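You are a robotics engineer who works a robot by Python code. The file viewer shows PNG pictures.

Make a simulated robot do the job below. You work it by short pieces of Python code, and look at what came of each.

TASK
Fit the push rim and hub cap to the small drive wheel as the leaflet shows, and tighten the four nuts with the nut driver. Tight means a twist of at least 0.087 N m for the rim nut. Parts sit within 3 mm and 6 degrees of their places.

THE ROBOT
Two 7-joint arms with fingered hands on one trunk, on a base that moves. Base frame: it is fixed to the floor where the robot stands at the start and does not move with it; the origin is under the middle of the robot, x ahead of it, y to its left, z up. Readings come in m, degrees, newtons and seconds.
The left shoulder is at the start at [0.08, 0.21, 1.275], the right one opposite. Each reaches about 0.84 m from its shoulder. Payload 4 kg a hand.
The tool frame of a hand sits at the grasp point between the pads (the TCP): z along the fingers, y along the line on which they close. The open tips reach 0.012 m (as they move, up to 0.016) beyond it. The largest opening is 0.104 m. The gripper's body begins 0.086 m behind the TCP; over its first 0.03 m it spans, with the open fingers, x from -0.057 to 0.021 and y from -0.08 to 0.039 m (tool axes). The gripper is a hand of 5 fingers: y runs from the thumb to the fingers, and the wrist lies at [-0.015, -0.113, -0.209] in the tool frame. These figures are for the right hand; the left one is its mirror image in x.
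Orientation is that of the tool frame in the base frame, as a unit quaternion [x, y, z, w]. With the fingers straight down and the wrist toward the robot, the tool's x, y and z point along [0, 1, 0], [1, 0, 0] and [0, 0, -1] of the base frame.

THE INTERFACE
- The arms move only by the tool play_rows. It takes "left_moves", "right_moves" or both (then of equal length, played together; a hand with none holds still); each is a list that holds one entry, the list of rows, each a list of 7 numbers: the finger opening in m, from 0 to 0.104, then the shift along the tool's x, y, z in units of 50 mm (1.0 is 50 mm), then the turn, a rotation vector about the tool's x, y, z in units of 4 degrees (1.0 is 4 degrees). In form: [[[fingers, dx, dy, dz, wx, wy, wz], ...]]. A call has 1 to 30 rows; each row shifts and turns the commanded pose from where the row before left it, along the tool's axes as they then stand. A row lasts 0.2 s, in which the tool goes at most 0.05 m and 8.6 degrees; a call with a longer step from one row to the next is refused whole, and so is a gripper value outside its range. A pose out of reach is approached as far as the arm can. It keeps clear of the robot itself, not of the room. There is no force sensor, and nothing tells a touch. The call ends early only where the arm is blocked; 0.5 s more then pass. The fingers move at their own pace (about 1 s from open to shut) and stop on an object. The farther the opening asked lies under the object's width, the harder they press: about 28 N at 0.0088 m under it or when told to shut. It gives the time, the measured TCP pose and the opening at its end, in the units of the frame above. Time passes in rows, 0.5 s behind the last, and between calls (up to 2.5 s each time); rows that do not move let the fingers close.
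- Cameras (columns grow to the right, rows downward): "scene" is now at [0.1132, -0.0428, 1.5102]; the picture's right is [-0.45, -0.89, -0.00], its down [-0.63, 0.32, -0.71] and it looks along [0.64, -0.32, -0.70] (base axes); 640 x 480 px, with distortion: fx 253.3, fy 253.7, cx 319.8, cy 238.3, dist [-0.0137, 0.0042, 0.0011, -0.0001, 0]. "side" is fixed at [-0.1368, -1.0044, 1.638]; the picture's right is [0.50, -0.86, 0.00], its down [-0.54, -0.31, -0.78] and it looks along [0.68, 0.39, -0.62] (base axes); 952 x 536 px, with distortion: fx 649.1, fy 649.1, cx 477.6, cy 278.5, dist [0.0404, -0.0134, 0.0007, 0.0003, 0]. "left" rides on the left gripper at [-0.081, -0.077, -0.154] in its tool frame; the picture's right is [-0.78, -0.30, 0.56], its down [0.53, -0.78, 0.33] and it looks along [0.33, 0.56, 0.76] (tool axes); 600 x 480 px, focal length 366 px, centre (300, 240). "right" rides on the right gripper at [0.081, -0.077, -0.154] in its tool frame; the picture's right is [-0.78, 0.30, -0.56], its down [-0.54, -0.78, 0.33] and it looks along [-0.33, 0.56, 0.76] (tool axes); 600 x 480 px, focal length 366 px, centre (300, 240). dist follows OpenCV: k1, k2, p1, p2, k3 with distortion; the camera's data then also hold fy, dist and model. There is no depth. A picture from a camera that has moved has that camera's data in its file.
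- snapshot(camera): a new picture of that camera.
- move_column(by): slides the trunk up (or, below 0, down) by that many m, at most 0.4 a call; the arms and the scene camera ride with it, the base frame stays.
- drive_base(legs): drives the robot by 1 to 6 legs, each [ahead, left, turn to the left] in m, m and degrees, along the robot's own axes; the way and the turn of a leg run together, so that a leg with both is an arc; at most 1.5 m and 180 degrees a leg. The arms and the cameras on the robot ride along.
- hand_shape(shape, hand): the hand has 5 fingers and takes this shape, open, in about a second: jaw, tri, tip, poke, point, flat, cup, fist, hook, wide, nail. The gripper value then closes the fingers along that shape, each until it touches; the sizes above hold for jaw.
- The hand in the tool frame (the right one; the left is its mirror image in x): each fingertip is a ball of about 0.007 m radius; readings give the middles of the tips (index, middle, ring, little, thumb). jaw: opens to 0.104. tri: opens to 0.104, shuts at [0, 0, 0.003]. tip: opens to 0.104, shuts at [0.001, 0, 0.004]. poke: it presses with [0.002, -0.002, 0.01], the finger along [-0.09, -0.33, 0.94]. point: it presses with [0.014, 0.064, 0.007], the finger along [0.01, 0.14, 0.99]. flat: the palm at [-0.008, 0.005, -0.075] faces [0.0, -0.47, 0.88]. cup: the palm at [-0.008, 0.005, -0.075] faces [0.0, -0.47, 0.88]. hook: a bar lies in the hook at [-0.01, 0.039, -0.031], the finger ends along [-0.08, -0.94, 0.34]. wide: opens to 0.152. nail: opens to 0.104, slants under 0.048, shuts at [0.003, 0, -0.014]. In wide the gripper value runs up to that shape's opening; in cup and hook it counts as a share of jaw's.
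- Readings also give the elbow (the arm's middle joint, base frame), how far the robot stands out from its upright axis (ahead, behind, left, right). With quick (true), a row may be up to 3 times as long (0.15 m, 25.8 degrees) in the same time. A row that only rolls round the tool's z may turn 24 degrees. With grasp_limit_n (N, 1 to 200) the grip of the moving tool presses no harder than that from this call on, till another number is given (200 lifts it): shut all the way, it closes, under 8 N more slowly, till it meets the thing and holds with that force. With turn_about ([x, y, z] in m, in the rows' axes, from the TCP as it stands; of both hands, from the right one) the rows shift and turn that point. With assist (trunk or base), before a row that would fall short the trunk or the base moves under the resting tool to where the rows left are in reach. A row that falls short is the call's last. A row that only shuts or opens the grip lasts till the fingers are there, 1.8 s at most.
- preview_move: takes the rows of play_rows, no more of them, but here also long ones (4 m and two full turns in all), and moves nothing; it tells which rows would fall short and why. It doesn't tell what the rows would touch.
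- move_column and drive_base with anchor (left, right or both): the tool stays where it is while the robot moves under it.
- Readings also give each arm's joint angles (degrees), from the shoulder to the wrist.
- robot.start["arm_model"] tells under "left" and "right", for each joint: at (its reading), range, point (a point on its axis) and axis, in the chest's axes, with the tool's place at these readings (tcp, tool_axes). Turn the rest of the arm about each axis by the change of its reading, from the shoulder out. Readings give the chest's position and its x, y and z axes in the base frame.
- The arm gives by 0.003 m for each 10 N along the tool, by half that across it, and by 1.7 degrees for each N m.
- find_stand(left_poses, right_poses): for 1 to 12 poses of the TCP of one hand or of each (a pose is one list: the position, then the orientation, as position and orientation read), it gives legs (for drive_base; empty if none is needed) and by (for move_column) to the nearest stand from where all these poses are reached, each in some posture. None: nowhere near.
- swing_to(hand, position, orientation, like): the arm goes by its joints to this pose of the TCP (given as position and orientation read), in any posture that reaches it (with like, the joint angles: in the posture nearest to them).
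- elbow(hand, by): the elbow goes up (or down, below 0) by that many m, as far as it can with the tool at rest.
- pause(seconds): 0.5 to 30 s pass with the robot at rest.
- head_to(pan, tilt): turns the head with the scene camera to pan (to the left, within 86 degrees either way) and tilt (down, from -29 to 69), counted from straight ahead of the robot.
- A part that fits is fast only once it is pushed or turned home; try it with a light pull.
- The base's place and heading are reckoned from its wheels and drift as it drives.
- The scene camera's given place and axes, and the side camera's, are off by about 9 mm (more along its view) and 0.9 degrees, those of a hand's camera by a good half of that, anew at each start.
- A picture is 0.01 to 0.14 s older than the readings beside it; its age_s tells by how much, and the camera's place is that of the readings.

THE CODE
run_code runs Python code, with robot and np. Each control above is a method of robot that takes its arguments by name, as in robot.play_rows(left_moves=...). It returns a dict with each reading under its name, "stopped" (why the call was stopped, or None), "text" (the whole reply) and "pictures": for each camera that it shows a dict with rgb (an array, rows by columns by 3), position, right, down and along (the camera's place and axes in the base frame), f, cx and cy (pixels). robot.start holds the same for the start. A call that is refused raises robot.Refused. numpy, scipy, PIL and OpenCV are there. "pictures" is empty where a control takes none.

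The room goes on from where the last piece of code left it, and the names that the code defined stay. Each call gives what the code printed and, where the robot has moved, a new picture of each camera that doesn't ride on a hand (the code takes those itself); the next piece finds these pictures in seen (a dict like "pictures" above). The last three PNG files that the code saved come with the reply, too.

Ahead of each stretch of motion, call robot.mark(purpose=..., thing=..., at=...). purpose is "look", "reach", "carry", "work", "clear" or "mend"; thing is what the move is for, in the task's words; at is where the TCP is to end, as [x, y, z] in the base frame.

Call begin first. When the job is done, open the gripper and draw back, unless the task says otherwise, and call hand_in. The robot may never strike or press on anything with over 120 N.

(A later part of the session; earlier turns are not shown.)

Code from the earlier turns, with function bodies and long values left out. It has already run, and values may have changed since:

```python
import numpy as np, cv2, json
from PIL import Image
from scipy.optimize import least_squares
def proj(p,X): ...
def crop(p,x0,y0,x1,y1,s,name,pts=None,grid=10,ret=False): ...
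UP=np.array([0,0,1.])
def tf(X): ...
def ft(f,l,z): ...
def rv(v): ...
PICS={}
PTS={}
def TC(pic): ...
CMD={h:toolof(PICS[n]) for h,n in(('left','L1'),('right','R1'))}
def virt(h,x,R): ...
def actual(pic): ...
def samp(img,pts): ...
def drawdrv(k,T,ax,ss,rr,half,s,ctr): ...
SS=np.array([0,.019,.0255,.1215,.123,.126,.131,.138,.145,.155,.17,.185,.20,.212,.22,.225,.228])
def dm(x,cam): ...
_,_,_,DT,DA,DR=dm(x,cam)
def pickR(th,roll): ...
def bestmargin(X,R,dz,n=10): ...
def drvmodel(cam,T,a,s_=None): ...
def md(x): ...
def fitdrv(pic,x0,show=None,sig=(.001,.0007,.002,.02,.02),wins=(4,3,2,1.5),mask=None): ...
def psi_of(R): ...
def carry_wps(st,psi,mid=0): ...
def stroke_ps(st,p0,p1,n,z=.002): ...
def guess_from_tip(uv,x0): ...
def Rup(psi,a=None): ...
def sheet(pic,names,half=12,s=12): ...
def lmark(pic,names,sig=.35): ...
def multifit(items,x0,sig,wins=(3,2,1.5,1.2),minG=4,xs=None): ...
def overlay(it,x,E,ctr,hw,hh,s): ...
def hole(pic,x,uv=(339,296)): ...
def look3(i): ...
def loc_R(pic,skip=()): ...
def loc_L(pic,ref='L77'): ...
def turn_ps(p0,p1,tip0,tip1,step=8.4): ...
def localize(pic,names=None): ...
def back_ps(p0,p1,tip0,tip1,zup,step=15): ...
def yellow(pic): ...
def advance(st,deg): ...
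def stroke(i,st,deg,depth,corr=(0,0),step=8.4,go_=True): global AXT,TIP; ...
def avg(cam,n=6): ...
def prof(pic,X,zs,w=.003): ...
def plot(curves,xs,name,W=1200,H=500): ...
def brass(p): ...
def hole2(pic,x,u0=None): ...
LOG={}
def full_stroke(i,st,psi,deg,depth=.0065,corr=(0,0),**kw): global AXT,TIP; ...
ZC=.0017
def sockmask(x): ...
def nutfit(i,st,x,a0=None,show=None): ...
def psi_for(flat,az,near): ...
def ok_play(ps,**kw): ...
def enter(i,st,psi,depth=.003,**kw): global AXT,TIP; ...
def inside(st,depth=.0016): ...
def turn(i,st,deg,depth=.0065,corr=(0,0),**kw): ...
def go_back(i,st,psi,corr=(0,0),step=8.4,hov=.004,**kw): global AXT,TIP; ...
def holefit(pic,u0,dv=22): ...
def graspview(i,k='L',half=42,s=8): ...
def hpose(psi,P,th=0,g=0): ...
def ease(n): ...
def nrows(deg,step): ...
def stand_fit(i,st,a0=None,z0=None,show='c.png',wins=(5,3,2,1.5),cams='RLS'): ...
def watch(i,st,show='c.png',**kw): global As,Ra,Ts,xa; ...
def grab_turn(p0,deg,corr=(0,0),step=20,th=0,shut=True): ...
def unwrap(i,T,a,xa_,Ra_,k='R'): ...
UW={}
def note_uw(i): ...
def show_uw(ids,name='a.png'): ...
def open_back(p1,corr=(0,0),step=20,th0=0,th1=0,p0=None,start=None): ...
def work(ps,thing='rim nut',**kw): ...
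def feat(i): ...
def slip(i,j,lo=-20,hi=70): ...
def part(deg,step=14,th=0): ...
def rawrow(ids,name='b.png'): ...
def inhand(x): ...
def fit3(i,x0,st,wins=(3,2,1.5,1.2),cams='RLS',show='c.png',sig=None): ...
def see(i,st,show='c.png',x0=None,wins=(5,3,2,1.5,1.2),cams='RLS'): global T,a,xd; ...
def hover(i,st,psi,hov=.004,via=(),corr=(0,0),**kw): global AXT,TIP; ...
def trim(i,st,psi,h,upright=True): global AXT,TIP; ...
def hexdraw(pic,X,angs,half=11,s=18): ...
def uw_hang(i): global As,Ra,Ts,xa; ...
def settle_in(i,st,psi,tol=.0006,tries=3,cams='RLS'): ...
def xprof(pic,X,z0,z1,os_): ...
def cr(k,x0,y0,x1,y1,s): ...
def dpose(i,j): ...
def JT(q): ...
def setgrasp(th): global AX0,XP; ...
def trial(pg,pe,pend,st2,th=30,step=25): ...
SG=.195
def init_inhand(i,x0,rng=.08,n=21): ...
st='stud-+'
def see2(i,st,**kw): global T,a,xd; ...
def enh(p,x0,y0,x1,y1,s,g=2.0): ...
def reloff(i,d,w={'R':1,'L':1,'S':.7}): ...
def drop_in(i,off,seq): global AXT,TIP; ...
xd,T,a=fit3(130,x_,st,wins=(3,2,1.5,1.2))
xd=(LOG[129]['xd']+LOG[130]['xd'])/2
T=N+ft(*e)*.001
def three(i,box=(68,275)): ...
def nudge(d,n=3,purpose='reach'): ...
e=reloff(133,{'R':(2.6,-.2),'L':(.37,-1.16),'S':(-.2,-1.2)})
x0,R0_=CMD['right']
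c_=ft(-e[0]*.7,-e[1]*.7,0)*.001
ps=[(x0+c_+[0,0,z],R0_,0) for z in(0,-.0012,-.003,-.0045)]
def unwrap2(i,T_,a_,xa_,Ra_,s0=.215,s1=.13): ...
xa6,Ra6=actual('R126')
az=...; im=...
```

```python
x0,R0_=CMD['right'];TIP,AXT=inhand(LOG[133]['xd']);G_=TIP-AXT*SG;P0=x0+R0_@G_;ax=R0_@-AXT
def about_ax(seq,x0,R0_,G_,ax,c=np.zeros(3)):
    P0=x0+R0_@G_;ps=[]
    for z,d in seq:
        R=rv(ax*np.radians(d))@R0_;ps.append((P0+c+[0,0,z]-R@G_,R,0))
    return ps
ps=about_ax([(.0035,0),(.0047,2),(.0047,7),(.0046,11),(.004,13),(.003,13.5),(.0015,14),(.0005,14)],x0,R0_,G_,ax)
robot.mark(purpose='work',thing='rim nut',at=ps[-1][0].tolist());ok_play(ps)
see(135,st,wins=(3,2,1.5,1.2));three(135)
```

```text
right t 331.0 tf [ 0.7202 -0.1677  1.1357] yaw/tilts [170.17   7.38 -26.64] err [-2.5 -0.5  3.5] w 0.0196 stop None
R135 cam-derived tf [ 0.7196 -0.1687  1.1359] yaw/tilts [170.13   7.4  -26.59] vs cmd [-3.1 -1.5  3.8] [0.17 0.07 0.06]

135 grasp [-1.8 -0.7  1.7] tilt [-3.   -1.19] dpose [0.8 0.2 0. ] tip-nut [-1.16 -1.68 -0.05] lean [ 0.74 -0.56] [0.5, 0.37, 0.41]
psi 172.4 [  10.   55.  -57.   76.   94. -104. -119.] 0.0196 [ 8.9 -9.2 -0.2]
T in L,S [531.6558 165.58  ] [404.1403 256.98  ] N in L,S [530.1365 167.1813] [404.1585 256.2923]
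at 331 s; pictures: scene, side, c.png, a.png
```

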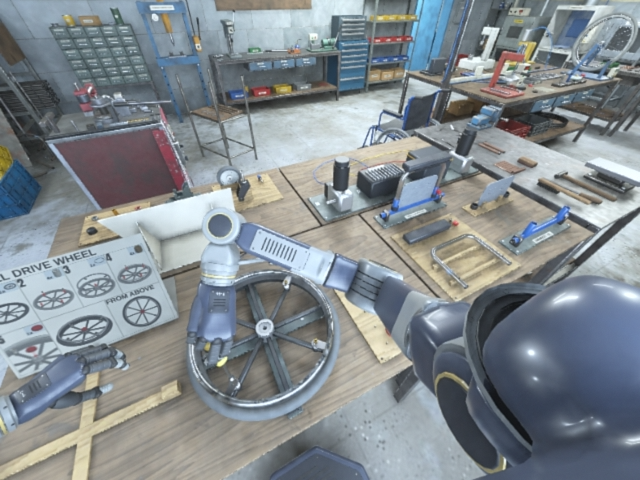

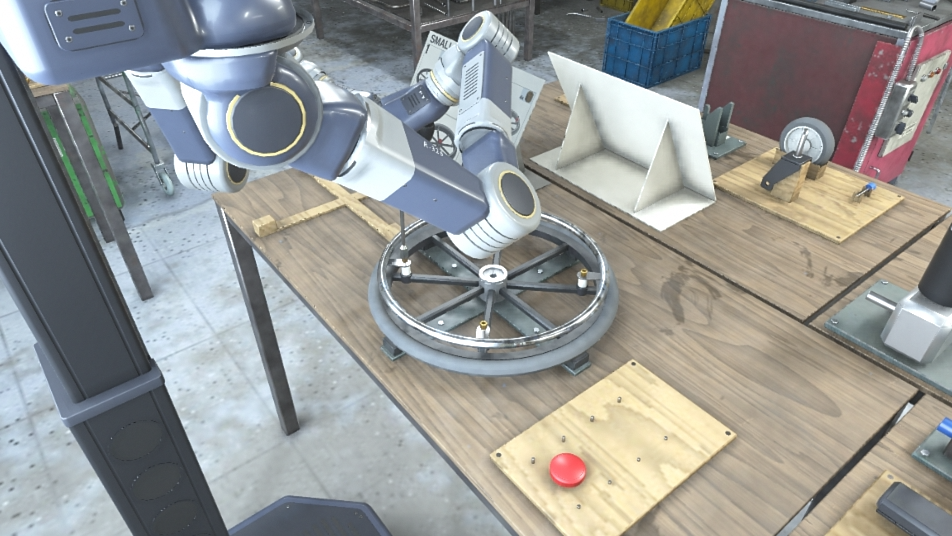

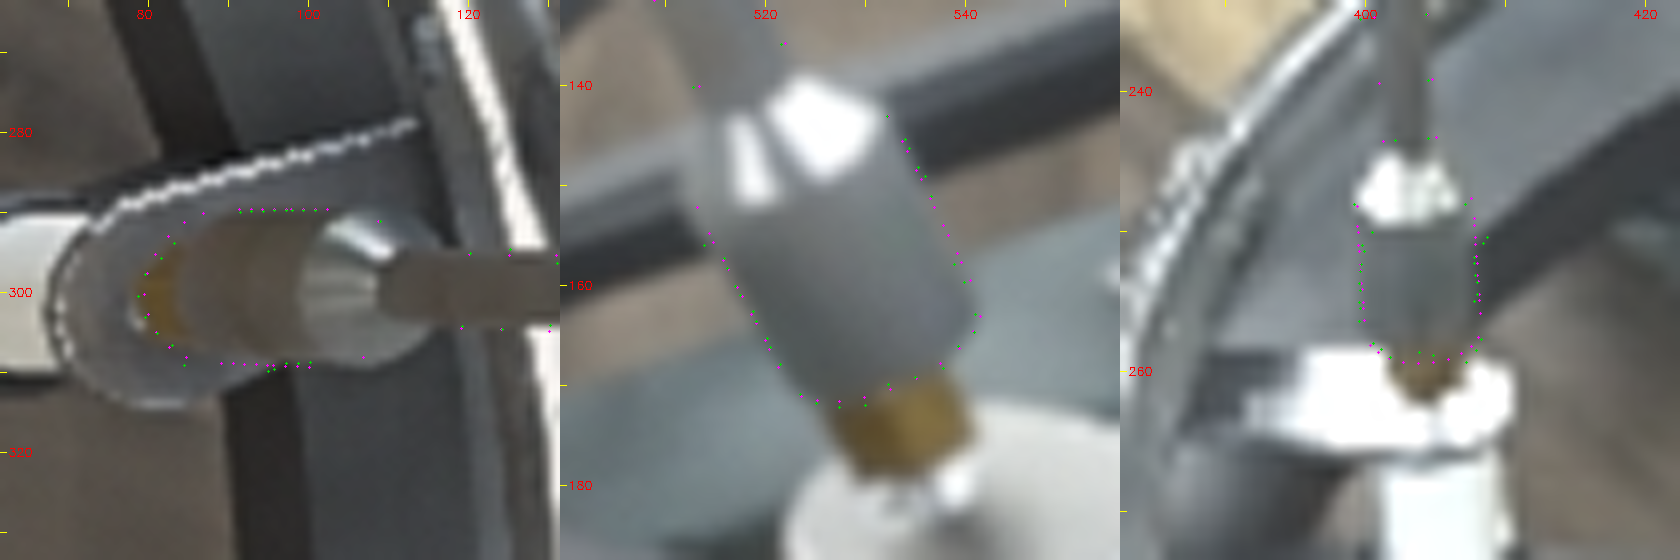

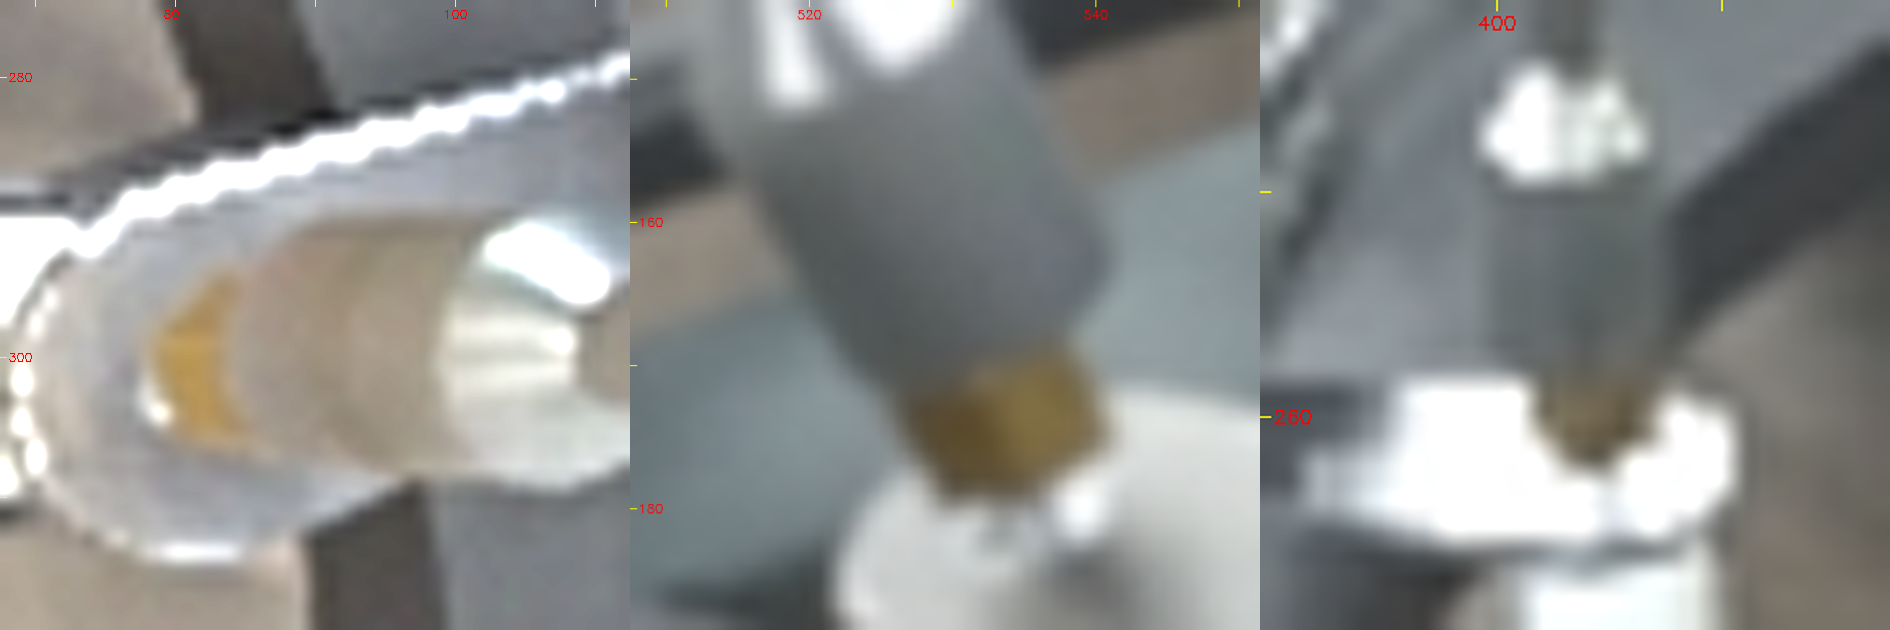

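```python
from scipy.spatial import ConvexHull
HN=.0104
def rast(P,box,ss=6):
    x0,y0,x1,y1=box;m=np.zeros(((y1-y0)*ss,(x1-x0)*ss),np.uint8);H=cv2.convexHull(np.round(((P-[x0-.5,y0-.5])*ss-.5)*16).astype(np.int32));cv2.fillConvexPoly(m,H,255,cv2.LINE_AA,4);return m/255.
def ringpts(C,r,n,a0=0): return np.array([C+ft(np.cos(t),np.sin(t),0)*r for t in np.radians(a0+np.arange(n)*360/n)])
def sides(c,T_,a_,s0,s1,r):
    """offset (mm, across the view) of the axis of the part between s0 and s1"""
    v=c['position']-T_;b=np.cross(a_,v);b/=np.linalg.norm(b);d=np.arange(-r-.004,r+.004,.0001);s=np.linspace(s0,s1,14)
    im=cv2.GaussianBlur(c['rgb'].astype(np.float32),(0,0),.5);P=T_+s[:,None,None]*a_+d[None,:,None]*b
    pr=np.log(samp(im,proj(c,P.reshape(-1,3)).reshape(len(s),len(d),2))+25)*130;g=np.minimum(np.linalg.norm(pr[:,8:]-pr[:,:-8],axis=2),45).mean(0);dd=d[4:-4]
    best=max(((np.interp(o-rr,dd,g)*np.interp(o+rr,dd,g),o,rr) for o in np.arange(-.003,.003,.00005) for rr in np.arange(r-.0004,r+.00041,.0001)))
    return best[1],best[2],b
def band(i,st,T_,a_,flat,cams='RL',show='a.png',fix=None):
    N=PTS['n'+st[4:]];Bn=N+[0,0,ZC-HN];out={};ims=[];A=[];bb=[];fl=[]
    for k in cams:
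        c=TC(f'{k}{i}');Tk=T_
        if k=='R':
            xa_,Ra_=actual(f'R{i}');Tk=xa_+Ra_@inhand(xd)[0]
        o1,r1,b=sides(c,Tk,a_,.003,.018,.00745);o2,r2,_=sides(c,Tk,a_,.030,.055,float(np.interp(.04,SS,DR)))
        Tk=Tk+b*(o1+o2)/2;u=proj(c,N+[0,0,-.003])[0];h=16 if k=='R' else int(np.clip(5000*.001*c['f']/366/np.linalg.norm(c['position']-N),8,16));box=(int(u[0]-h),int(u[1]-h),int(u[0]+h),int(u[1]+h))
        im=c['rgb'][box[1]:box[3],box[0]:box[2]].astype(float);ch=(im[...,0]+im[...,1]-2*im[...,2])/(im.sum(2)+60)
        ax2=proj(c,Tk+a_*.001)[0]-proj(c,Tk)[0];ax2/=np.linalg.norm(ax2)
        def render(q):
            nut=np.vstack([ringpts(Bn+[0,0,z],r,6,q[3]+30) for z,r in((.0005,.00566),(HN-.0005,.00566))]+[ringpts(Bn+[0,0,z],.0049,12) for z in(0,HN)])
            so=np.vstack([ringpts(Tk+a_*z,.00745,36) for z in(0,.02)])
            mn=rast(proj(c,nut)+q[:2],box);ms=rast(proj(c,so)+ax2*q[2],box);f=lambda m:cv2.GaussianBlur(cv2.resize(m,ch.shape[::-1],interpolation=cv2.INTER_AREA),(0,0),.8)
            return f(mn*(1-ms)),f(ms),cv2.dilate(f(mn),np.ones((5,5)))>.2
        def cost(q,W=None,ret=False):
            m,s,w=render(q);w=w if W is None else W;D=np.c_[m[w],s[w],np.ones(w.sum())];co=np.linalg.lstsq(D,ch[w],rcond=None)[0];r=D@co-ch[w]
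            return (m,w,co) if ret else np.r_[r/.02,(q[3]-flat)/(8 if fix is None else .1)]
        wt=np.clip(ch-.12,0,1);yy,xx=np.mgrid[:ch.shape[0],:ch.shape[1]];best=None
        for da in(-3,-1.5,0,1.5,3):
            q=np.array([0,0,da,flat],float)
            for _ in range(3):
                m=render(q)[0]
                if m.sum()<1: break
                q[:2]+=np.array([(wt*xx).sum(),(wt*yy).sum()])/wt.sum()-np.array([(m*xx).sum(),(m*yy).sum()])/m.sum()
            W=render(q)[2];s=least_squares(lambda q:cost(q,W),q,diff_step=None,jac=lambda q:np.array([(cost(q+e,W)-cost(q-e,W))/(2*e.sum()) for e in np.diag([.15,.15,.15,2.])]).T,max_nfev=15)
            sc=np.mean(s.fun**2)
            if best is None or sc<best[0]: best=(sc,s.x,W)
        q=best[1];d=proj(c,Tk)[0]+ax2*q[2]-(proj(c,N)[0]+q[:2]);out[k]=tuple(d);fl.append(q[3])
        print('  ',k,'sides %.2f %.2f r %.2f %.2f'%(o1*1e3,o2*1e3,r1*1e3,r2*1e3),'nut',np.round(q[:2],2),'nose %.2f flat %.0f'%(q[2],q[3]),'diff',np.round(d,2),'chi %.1f'%best[0])
        m,w,co=cost(q,best[2],True);big=cv2.resize(np.clip(im*1.4,0,255).astype(np.uint8),(480,480),interpolation=cv2.INTER_CUBIC);cs,_=cv2.findContours((cv2.resize(m,(480,480),interpolation=cv2.INTER_CUBIC)>.5).astype(np.uint8),cv2.RETR_LIST,cv2.CHAIN_APPROX_NONE);cv2.drawContours(big,cs,-1,(255,0,255),1);ims.append(big)
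    if show: Image.fromarray(np.hstack(ims)).save(show)
    return reloff(i,out),np.hstack(ims)
rows=[]
for i,fl in ((133,8),(134,8),(135,8)):
    xd=LOG[i]['xd'];print(i);rows.append(band(i,st,LOG[i]['T'],LOG[i]['a'],fl,show=None)[1])
Image.fromarray(np.vstack(rows)).save('a.png')
```

```text
133
   R sides -0.20 -0.20 r 7.55 3.62 nut [ 0.8  -1.26] nose 3.59 flat 8 diff [ 2.21 -0.95] chi 0.8
   L sides -0.20 -0.10 r 7.55 3.52 nut [0.64 0.4 ] nose -0.24 flat 11 diff [ 0.24 -0.98] chi 1.9
[-0.74  0.77  1.39] res [ 0.    0.18  0.15 -0.07]
134
   R sides -0.20 -0.40 r 7.05 3.62 nut [ 0.59 -3.09] nose 3.60 flat 13 diff [2.06 0.22] chi 1.0
   L sides -0.10 -0.85 r 7.85 3.52 nut [0.58 0.42] nose -0.55 flat 11 diff [-0.05 -0.54] chi 1.6
[-0.17  0.95  1.14] res [-0.01 -0.24 -0.2   0.09]
135
   R sides -0.10 -0.20 r 7.05 3.52 nut [ 1.03 -2.02] nose 3.17 flat 13 diff [ 1.28 -1.4 ] chi 0.7
   L sides -0.10 -0.50 r 7.55 3.62 nut [0.63 0.36] nose -0.24 flat 11 diff [ 0.62 -1.57] chi 2.0
[-0.97 -0.21  1.21] res [-0.02  0.15  0.12 -0.08]
at 331 s; pictures: a.png
```

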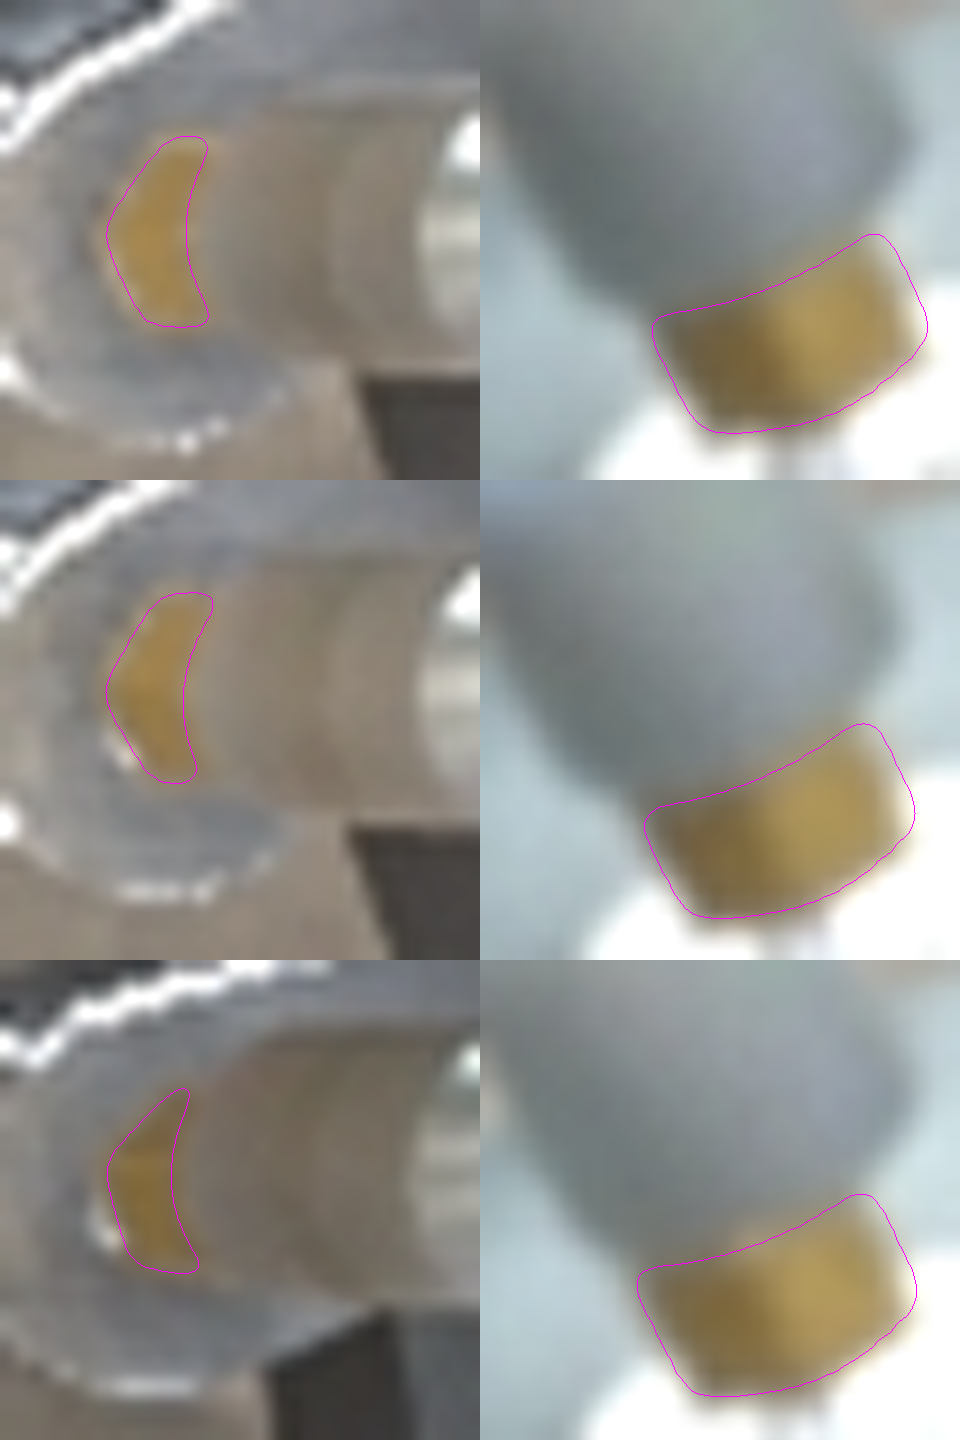

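```python
keep=(xd.copy(),SG,st);setgrasp(0);SG=.197;st='stud+-';rows=[]
for i in (107,115,116,118,119,120,121,122):
    xd=LOG[i]['xd'];print(i,np.round(tf(LOG[i]['T']-PTS['n+-'])*1e3,1))
    try: rows.append(band(i,st,LOG[i]['T'],LOG[i]['a'],12,show=None)[1])
    except Exception as ex: print('fail',ex)
xd,SG,st=keep;setgrasp(30)
rows=[cv2.resize(r,None,fx=.6,fy=.6) for r in rows]
while len(rows)<8: rows.append(rows[0]*0)
Image.fromarray(np.hstack([np.vstack(rows[:4]),np.vstack(rows[4:])])).save('a.png')
```

```text
107 [-1.5  0.6  1.6]
code216:37: RuntimeWarning: invalid value encountered in divide
  q[:2]+=np.array([(wt*xx).sum(),(wt*yy).sum()])/wt.sum()-np.array([(m*xx).sum(),(m*yy).sum()])/m.sum()
code216:4: RuntimeWarning: invalid value encountered in cast
  x0,y0,x1,y1=box;m=np.zeros(((y1-y0)*ss,(x1-x0)*ss),np.uint8);H=cv2.convexHull(np.round(((P-[x0-.5,y0-.5])*ss-.5)*16).astype(np.int32));cv2.fillConvexPoly(m,H,255,cv2.LINE_AA,4);return m/255.
fail Initial guess is outside of provided bounds
115 [0.7 0.3 2.2]
   R sides 0.00 -0.10 r 7.15 3.72 nut [-0.73 -1.07] nose -0.69 flat 10 diff [ 1.45 -0.3 ] chi 0.4
   L sides 0.10 -0.30 r 7.05 2.92 nut [ 0.31 -0.8 ] nose 0.54 flat 28 diff [-1.78 -0.33] chi 1.3
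[ 1.09 -0.1   1.66] res [ 0.29 -0.26  0.71 -0.21]
116 [ 0.1 -0.5  2.1]
fail Initial guess is outside of provided bounds
118 [-0.6  0.6  1.9]
fail Initial guess is outside of provided bounds
119 [-0.4  0.2  0.4]
fail Initial guess is outside of provided bounds
120 [-0.5  0.4  0.3]
fail Initial guess is outside of provided bounds
121 [-0.3  0.3  0.2]
fail Initial guess is outside of provided bounds
122 [-0.1  0.2  0.2]
fail Initial guess is outside of provided bounds
at 331 s; pictures: a.png
```

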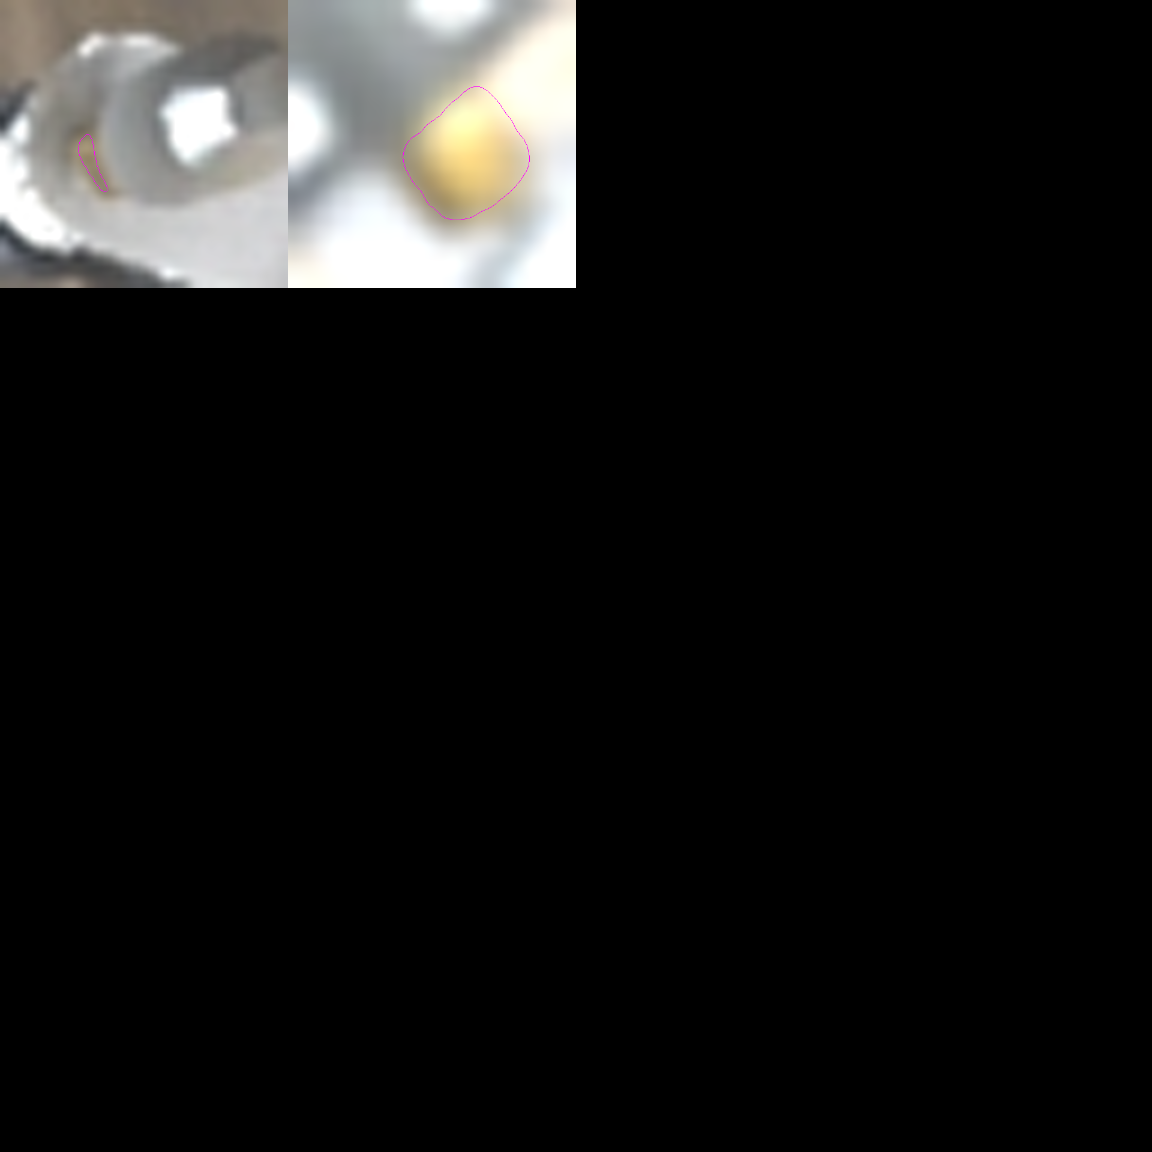

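```python
x0,R0_=CMD['right']
ps=[(x0+ft(*d)*.001,R0_,0) for d in((0,0,3),(.2,.05,4.6),(.7,.15,4.8),(.95,.2,4.8))]
robot.mark(purpose='mend',thing='rim nut',at=ps[-1][0].tolist());ok_play(ps)
xd=LOG[135]['xd'];see(136,st,wins=(2,1.5,1.2),show=None);e,_=band(136,st,T,a,12)
```

```text
right t 332.1 tf [ 0.7204 -0.1665  1.1361] yaw/tilts [170.17   7.26 -26.23] err [-3.2  0.4 -0.9] w 0.0195 stop None
R136 cam-derived tf [ 0.722  -0.167   1.1355] yaw/tilts [170.24   7.14 -26.3 ] vs cmd [-1.7 -0.1 -1.5] [-0.07  0.38  0.13]

136 grasp [-1.4 -1.4  1.8] tilt [-2.95 -0.68] dpose [0.2 0.6 0.7] tip-nut [-1.13 -1.18  0.05] lean [ 1.46 -0.24] [0.54, 0.43, 0.37]
psi 172.4 [   9.   55.  -56.   76.   94. -104. -119.] 0.0195 [ 8.9 -9.2  1.1]
   R sides 0.40 -0.30 r 7.25 3.42 nut [ 0.03 -1.09] nose 3.50 flat 15 diff [ 1.88 -1.27] chi 0.9
   L sides 0.20 -0.15 r 7.55 3.52 nut [0.56 0.53] nose -0.25 flat 12 diff [ 1.04 -1.66] chi 2.0
[-1.19  0.15  1.34] res [ 0.01 -0.06 -0.05  0.03]
at 332 s; pictures: scene, side, a.png
```

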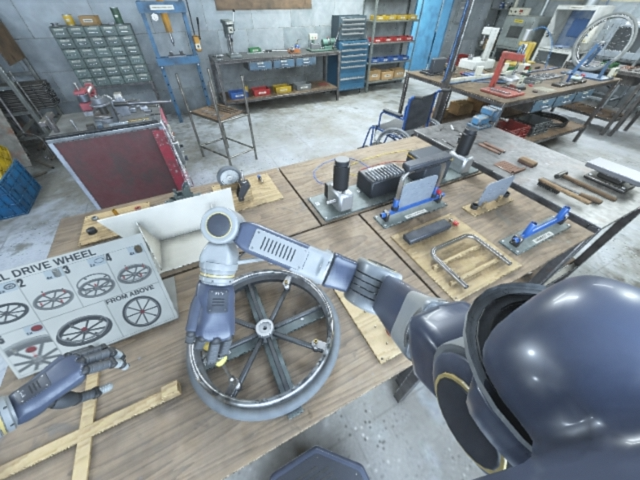

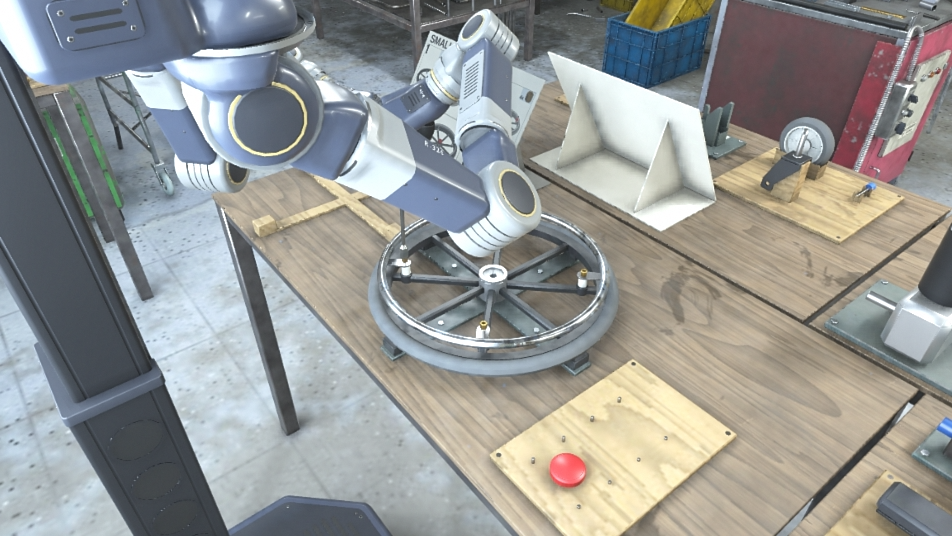

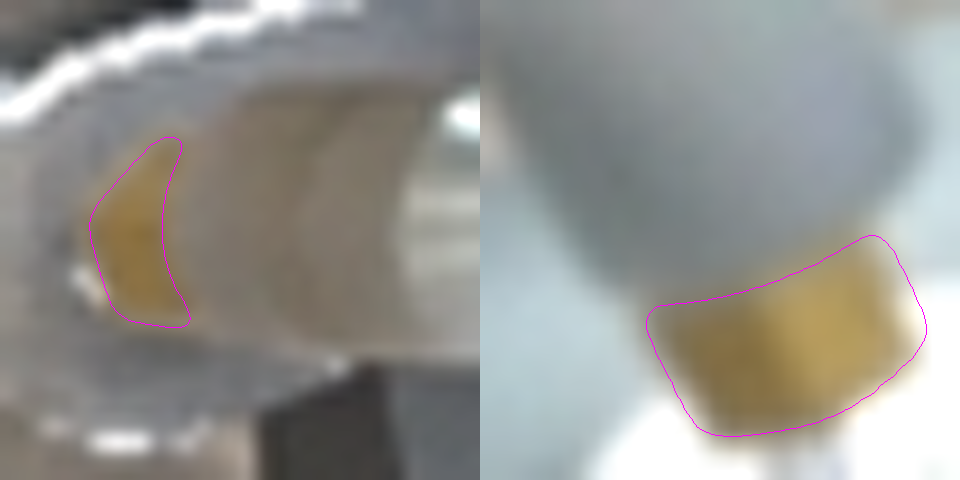

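```python
nudge((0,0,1.6),2,'mend')
xd=LOG[136]['xd'];see(137,st,wins=(2,1.5,1.2),show=None);e,_=band(137,st,T,a,12)
```

```text
right t 333.6 tf [ 0.721  -0.1663  1.1382] yaw/tilts [170.18   7.18 -26.32] err [-2.7  0.7 -0.4] w 0.0195 stop None
R137 cam-derived tf [ 0.7209 -0.1653  1.1371] yaw/tilts [170.18   7.23 -26.36] vs cmd [-2.8  1.7 -1.5] [-0.02  0.28  0.08]

137 grasp [-0.4 -0.4  2.3] tilt [-3.97 -0.83] dpose [ 0.9 -1.1 -0.1] tip-nut [-1.44  1.55  0.49] lean [ 1.09 -1.31] [0.4, 0.41, 0.35]
psi 172.4 [   9.   55.  -56.   76.   94. -104. -118.] 0.0195 [ 8.9 -9.2  1.1]
   R sides 0.20 -0.10 r 7.15 3.22 nut [ 2.76 -1.43] nose 3.46 flat 18 diff [5.56 0.21] chi 1.7
   L sides 0.00 -0.45 r 7.45 3.62 nut [0.64 0.32] nose 0.16 flat 11 diff [ 0.74 -0.33] chi 1.5
[-1.16  3.    2.05] res [ 0.01 -0.05 -0.04  0.03]
at 334 s; pictures: scene, side, a.png
```

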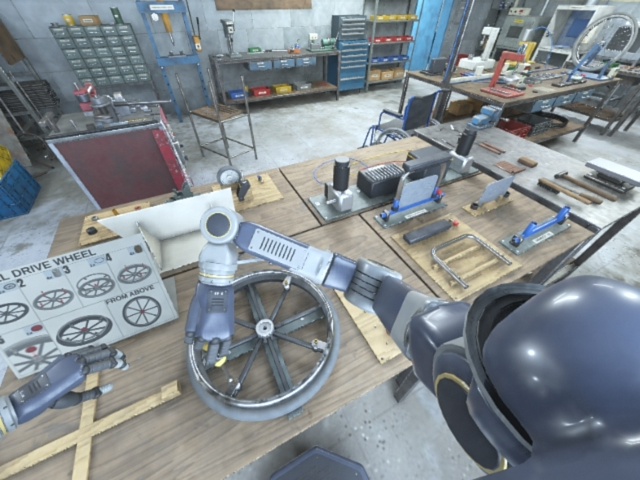

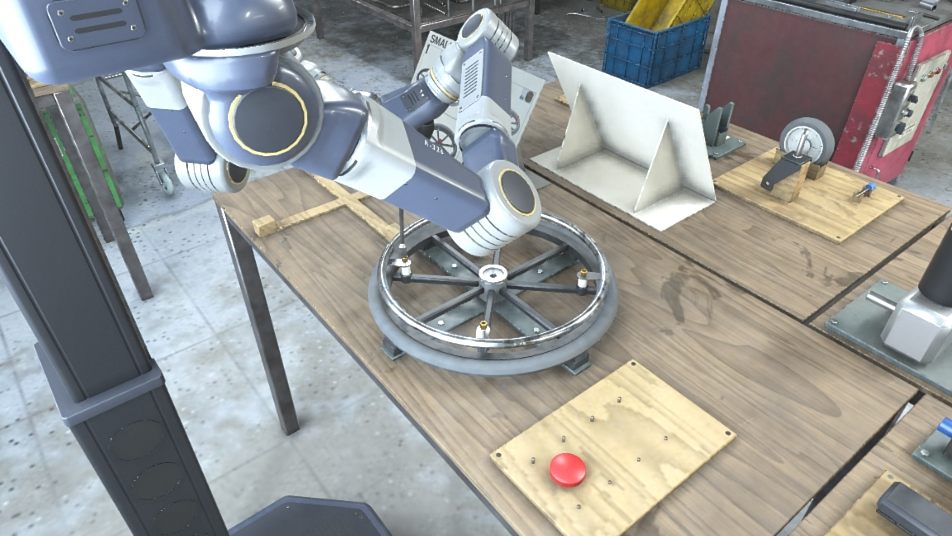

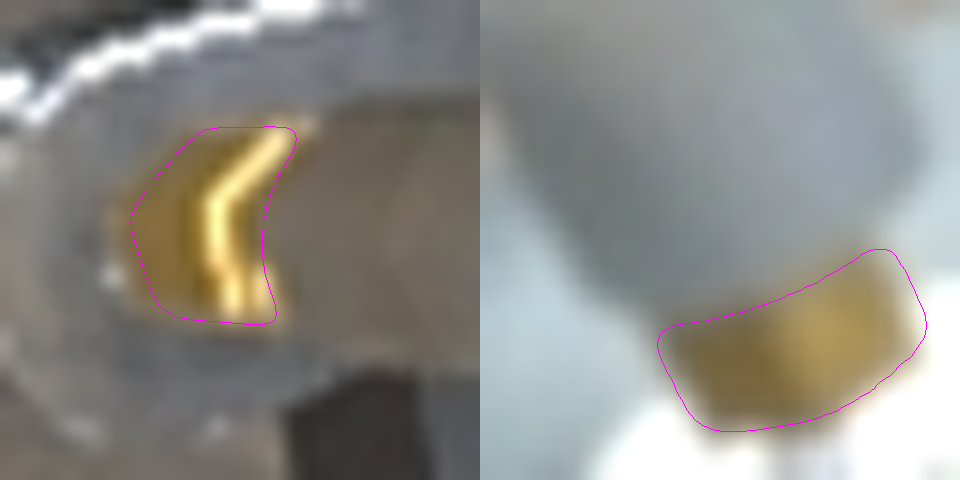

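```python
nudge((1.25,-3.4,.4),4,'mend')
xd=LOG[136]['xd'];see(138,st,wins=(2,1.5,1.2),show=None);e,_=band(138,st,T,a,12)
```

```text
right t 334.6 tf [ 0.7221 -0.1687  1.1396] yaw/tilts [170.18   7.18 -26.32] err [-2.8  1.7  0.6] w 0.0195 stop None
R138 cam-derived tf [ 0.7225 -0.17    1.1382] yaw/tilts [170.16   7.23 -26.35] vs cmd [-2.5  0.4 -0.8] [-0.03  0.28  0.06]

138 grasp [-1.5 -1.5  2.4] tilt [-3.35 -0.42] dpose [0.2 0.7 0.1] tip-nut [-1.03 -2.25  1.67] lean [ 1.58 -0.75] [0.56, 0.39, 0.41]
psi 172.4 [  11.   56.  -59.   76.   96. -103. -119.] 0.0195 [ 8.9 -9.2  1.1]
   R sides 0.70 0.35 r 7.15 3.22 nut [ 0.49 -0.38] nose 4.13 flat 15 diff [ 2.14 -1.74] chi 1.2
   L sides -0.10 -0.05 r 7.55 3.62 nut [0.31 0.44] nose 0.17 flat 11 diff [ 0.1  -4.02] chi 3.0
[-1.15 -0.84  3.26] res [ 0.01 -0.03 -0.03  0.02]
at 335 s; pictures: scene, side, a.png
```

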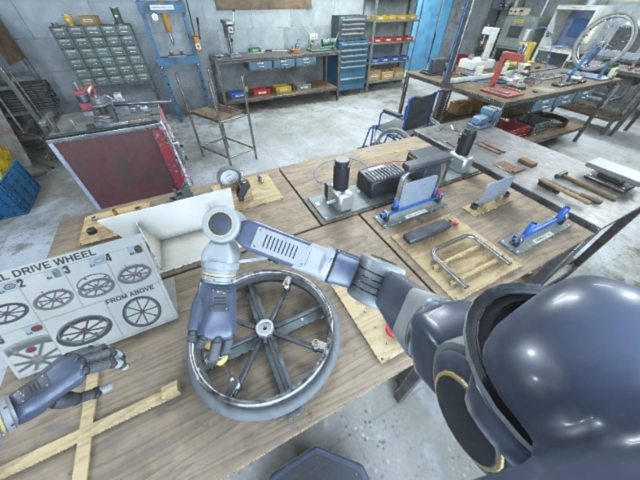

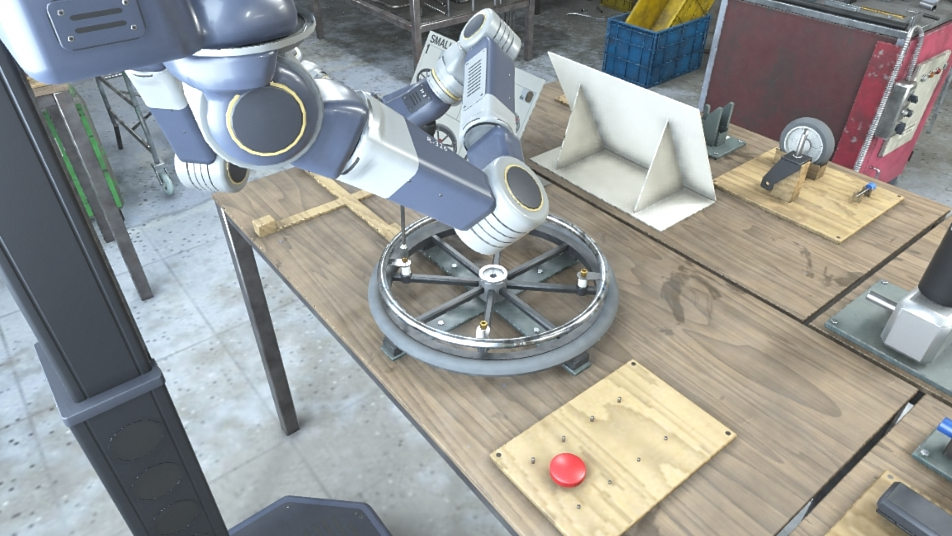

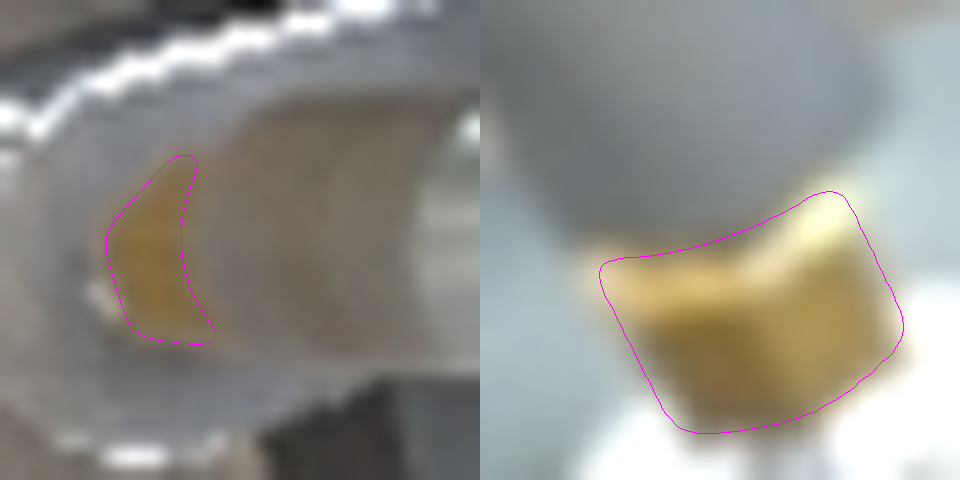

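```python
nudge((1.15,.85,-1.0),3)
xd=LOG[136]['xd'];see(139,st,wins=(2,1.5,1.2),show=None);e,_=band(139,st,T,a,12)
```

```text
right t 335.3 tf [ 0.724  -0.1689  1.138 ] yaw/tilts [170.18   7.18 -26.32] err [-2.1  0.6  0. ] w 0.0195 stop None
R139 cam-derived tf [ 0.7232 -0.1682  1.1368] yaw/tilts [170.18   7.19 -26.46] vs cmd [-2.9  1.3 -1.1] [0.08 0.3  0.09]

139 grasp [-0.5 -0.9  2.1] tilt [-3.83 -0.84] dpose [ 0.6 -1.1  0.4] tip-nut [ 0.8  -1.48  0.85] lean [ 1.16 -1.26] [0.47, 0.43, 0.4]
psi 172.4 [  11.   57.  -59.   76.   96. -103. -119.] 0.0195 [ 8.9 -9.2  1.1]
   R sides 0.10 -0.10 r 7.15 3.42 nut [ 2.39 -0.9 ] nose 4.26 flat 16 diff [1.71 1.06] chi 0.9
   L sides 0.20 -0.50 r 7.85 3.62 nut [0.65 0.44] nose -0.55 flat 12 diff [-2.05 -1.28] chi 2.7
[0.77 0.48 2.23] res [-0.01  0.08  0.07 -0.04]
at 335 s; pictures: scene, side, a.png
```

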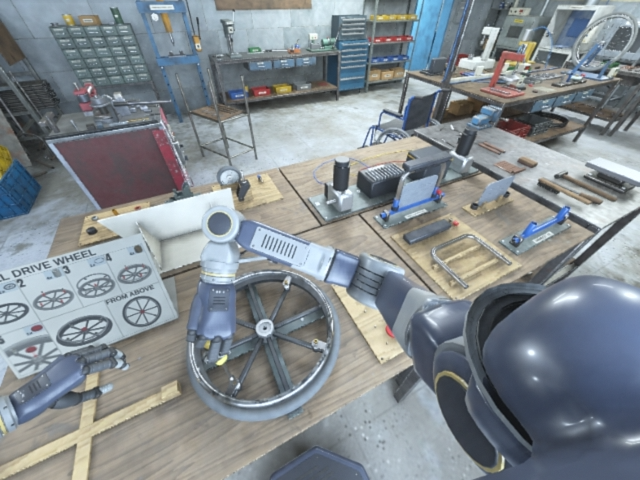

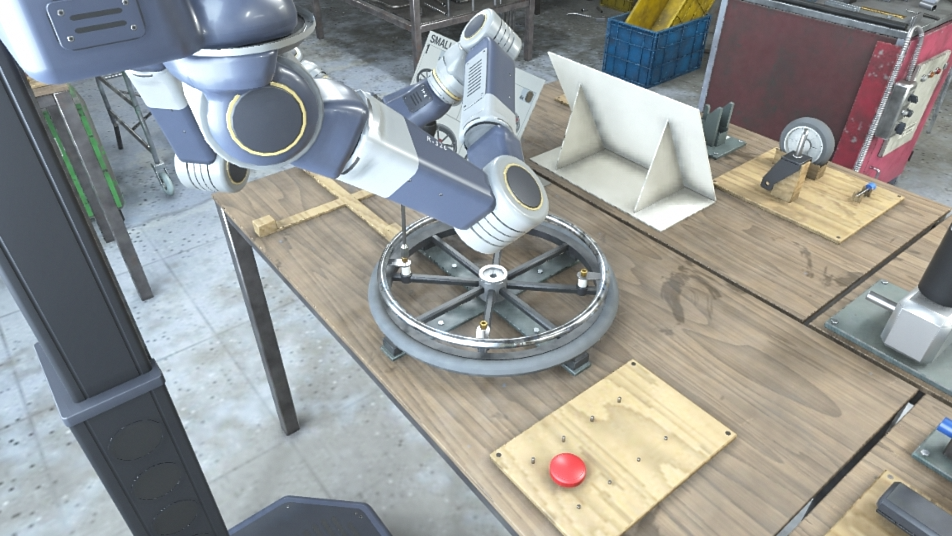

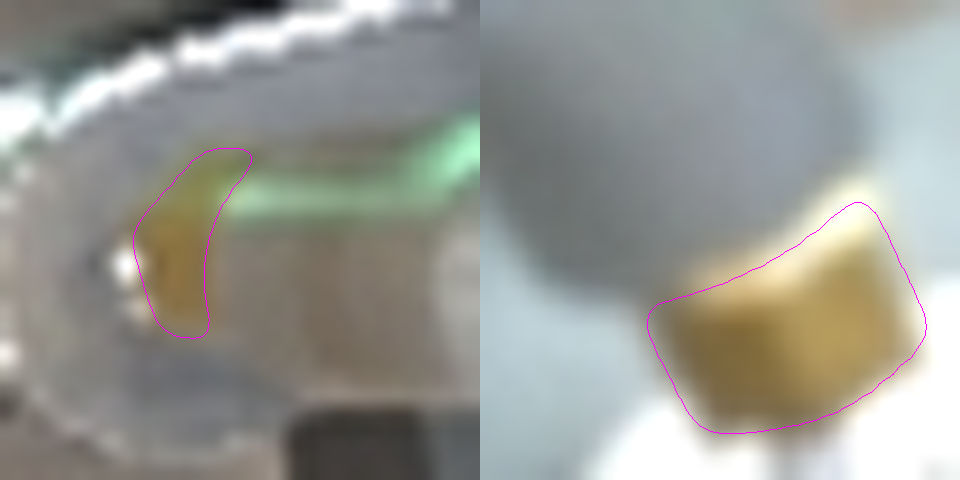

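```python
x0,R0_=CMD['right']
ps=[(x0+ft(*d)*.001,R0_,0) for d in((-.5,-.15,0),(-.75,-.25,-.4),(-.75,-.25,-1.8),(-.75,-.25,-3.6))]
robot.mark(purpose='work',thing='rim nut',at=ps[-1][0].tolist());ok_play(ps)
xd=LOG[136]['xd'];see(140,st,wins=(2,1.5,1.2),show=None);e,_=band(140,st,T,a,12)
```

```text
right t 336.4 tf [ 0.7224 -0.1688  1.1348] yaw/tilts [170.17   7.2  -26.48] err [-3.   1.   0.4] w 0.0195 stop None
R140 cam-derived tf [ 0.7232 -0.17    1.1342] yaw/tilts [170.17   7.24 -26.43] vs cmd [-2.1 -0.2 -0.2] [0.04 0.25 0.08]

140 grasp [-1.2 -1.6  1.6] tilt [-3.97 -0.54] dpose [ 0.3 -0.4  0.6] tip-nut [ 0.7  -1.32 -1.04] lean [ 1.38 -1.42] [0.42, 0.4, 0.42]
psi 172.4 [  11.   57.  -60.   76.   97. -102. -120.] 0.0195 [ 8.9 -9.2 -0.3]
   R sides 0.40 -0.10 r 7.35 3.32 nut [-0.62 -0.56] nose 2.28 flat 12 diff [0.5  0.76] chi 0.7
   L sides 0.30 -0.25 r 7.85 3.52 nut [0.45 0.33] nose 0.44 flat 11 diff [-1.12 -0.41] chi 1.7
[0.56 0.18 0.87] res [ 0. -0. -0.  0.]
at 336 s; pictures: scene, side, a.png
```

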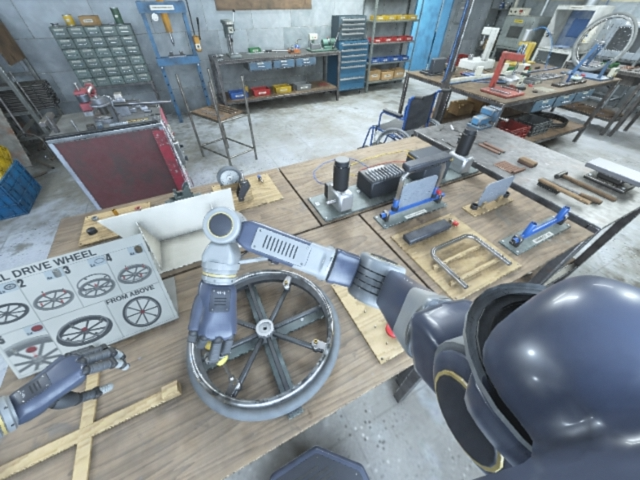

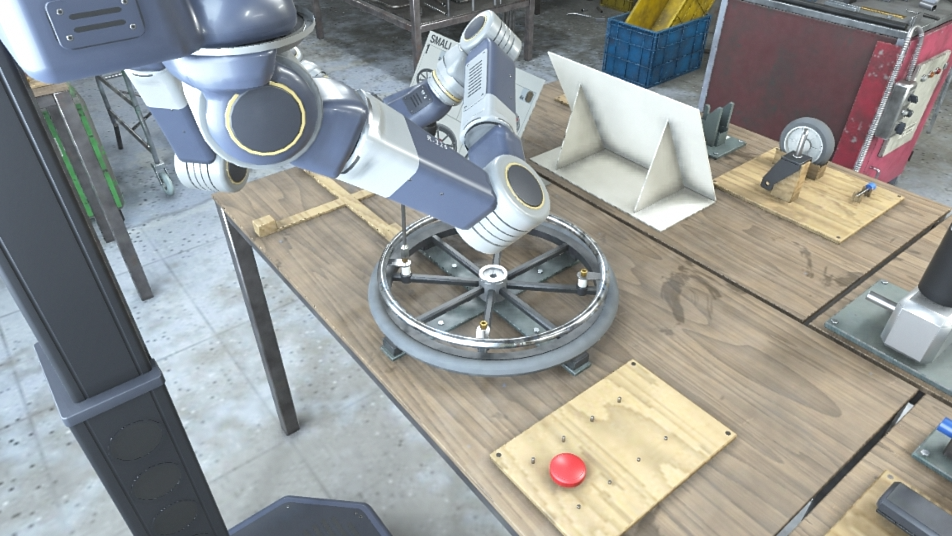

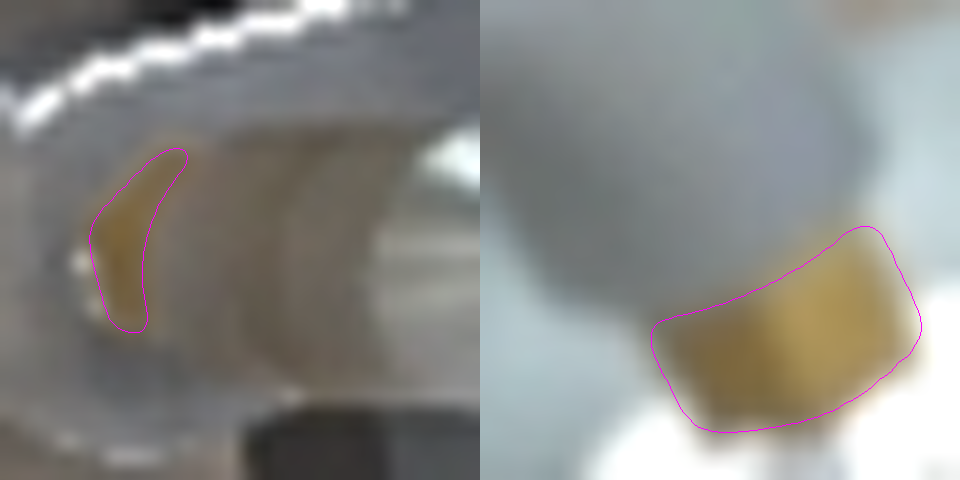

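```python
x0,R0_=CMD['right']
ps=[(x0+ft(*d)*.001,R0_,0) for d in((-1,0,0),(-2.2,0,-.5),(-2.5,0,-2),(-2.5,0,-3.2))]
robot.mark(purpose='work',thing='rim nut',at=ps[-1][0].tolist());ok_play(ps)
xd=LOG[140]['xd'];see(141,st,wins=(2,1.5,1.2));
try: e,_=band(141,st,T,a,12)
except Exception as ex: print(ex)
```

```text
right t 337.6 tf [ 0.7203 -0.1694  1.1355] yaw/tilts [170.11   7.44 -26.54] err [-2.5  0.4  4.3] w 0.0195 stop None
R141 cam-derived tf [ 0.7199 -0.1703  1.1334] yaw/tilts [170.17   7.42 -26.59] vs cmd [-2.9 -0.5  2.2] [0.17 0.05 0.1 ]

141 grasp [-1.6 -1.   1.4] tilt [-3.74 -1.46] dpose [ 0.6 -0.4  0.9] tip-nut [ 0.53 -1.67 -1.51] lean [ 0.35 -1.26] [0.42, 0.35, 0.36]
psi 172.4 [  12.   56.  -60.   76.   97. -102. -120.] 0.0195 [ 9.4 -9.2 -1.9]
   R sides 0.20 0.00 r 7.35 3.42 nut [-1.23 -1.68] nose 2.39 flat 17 diff [0.55 1.02] chi 0.7
   L sides -0.30 -0.60 r 7.45 3.52 nut [0.6  0.26] nose 0.58 flat 11 diff [-1.51 -0.11] chi 1.6
[0.8  0.35 0.85] res [-0.02  0.12  0.1  -0.06]
at 338 s; pictures: scene, side, c.png, a.png
```

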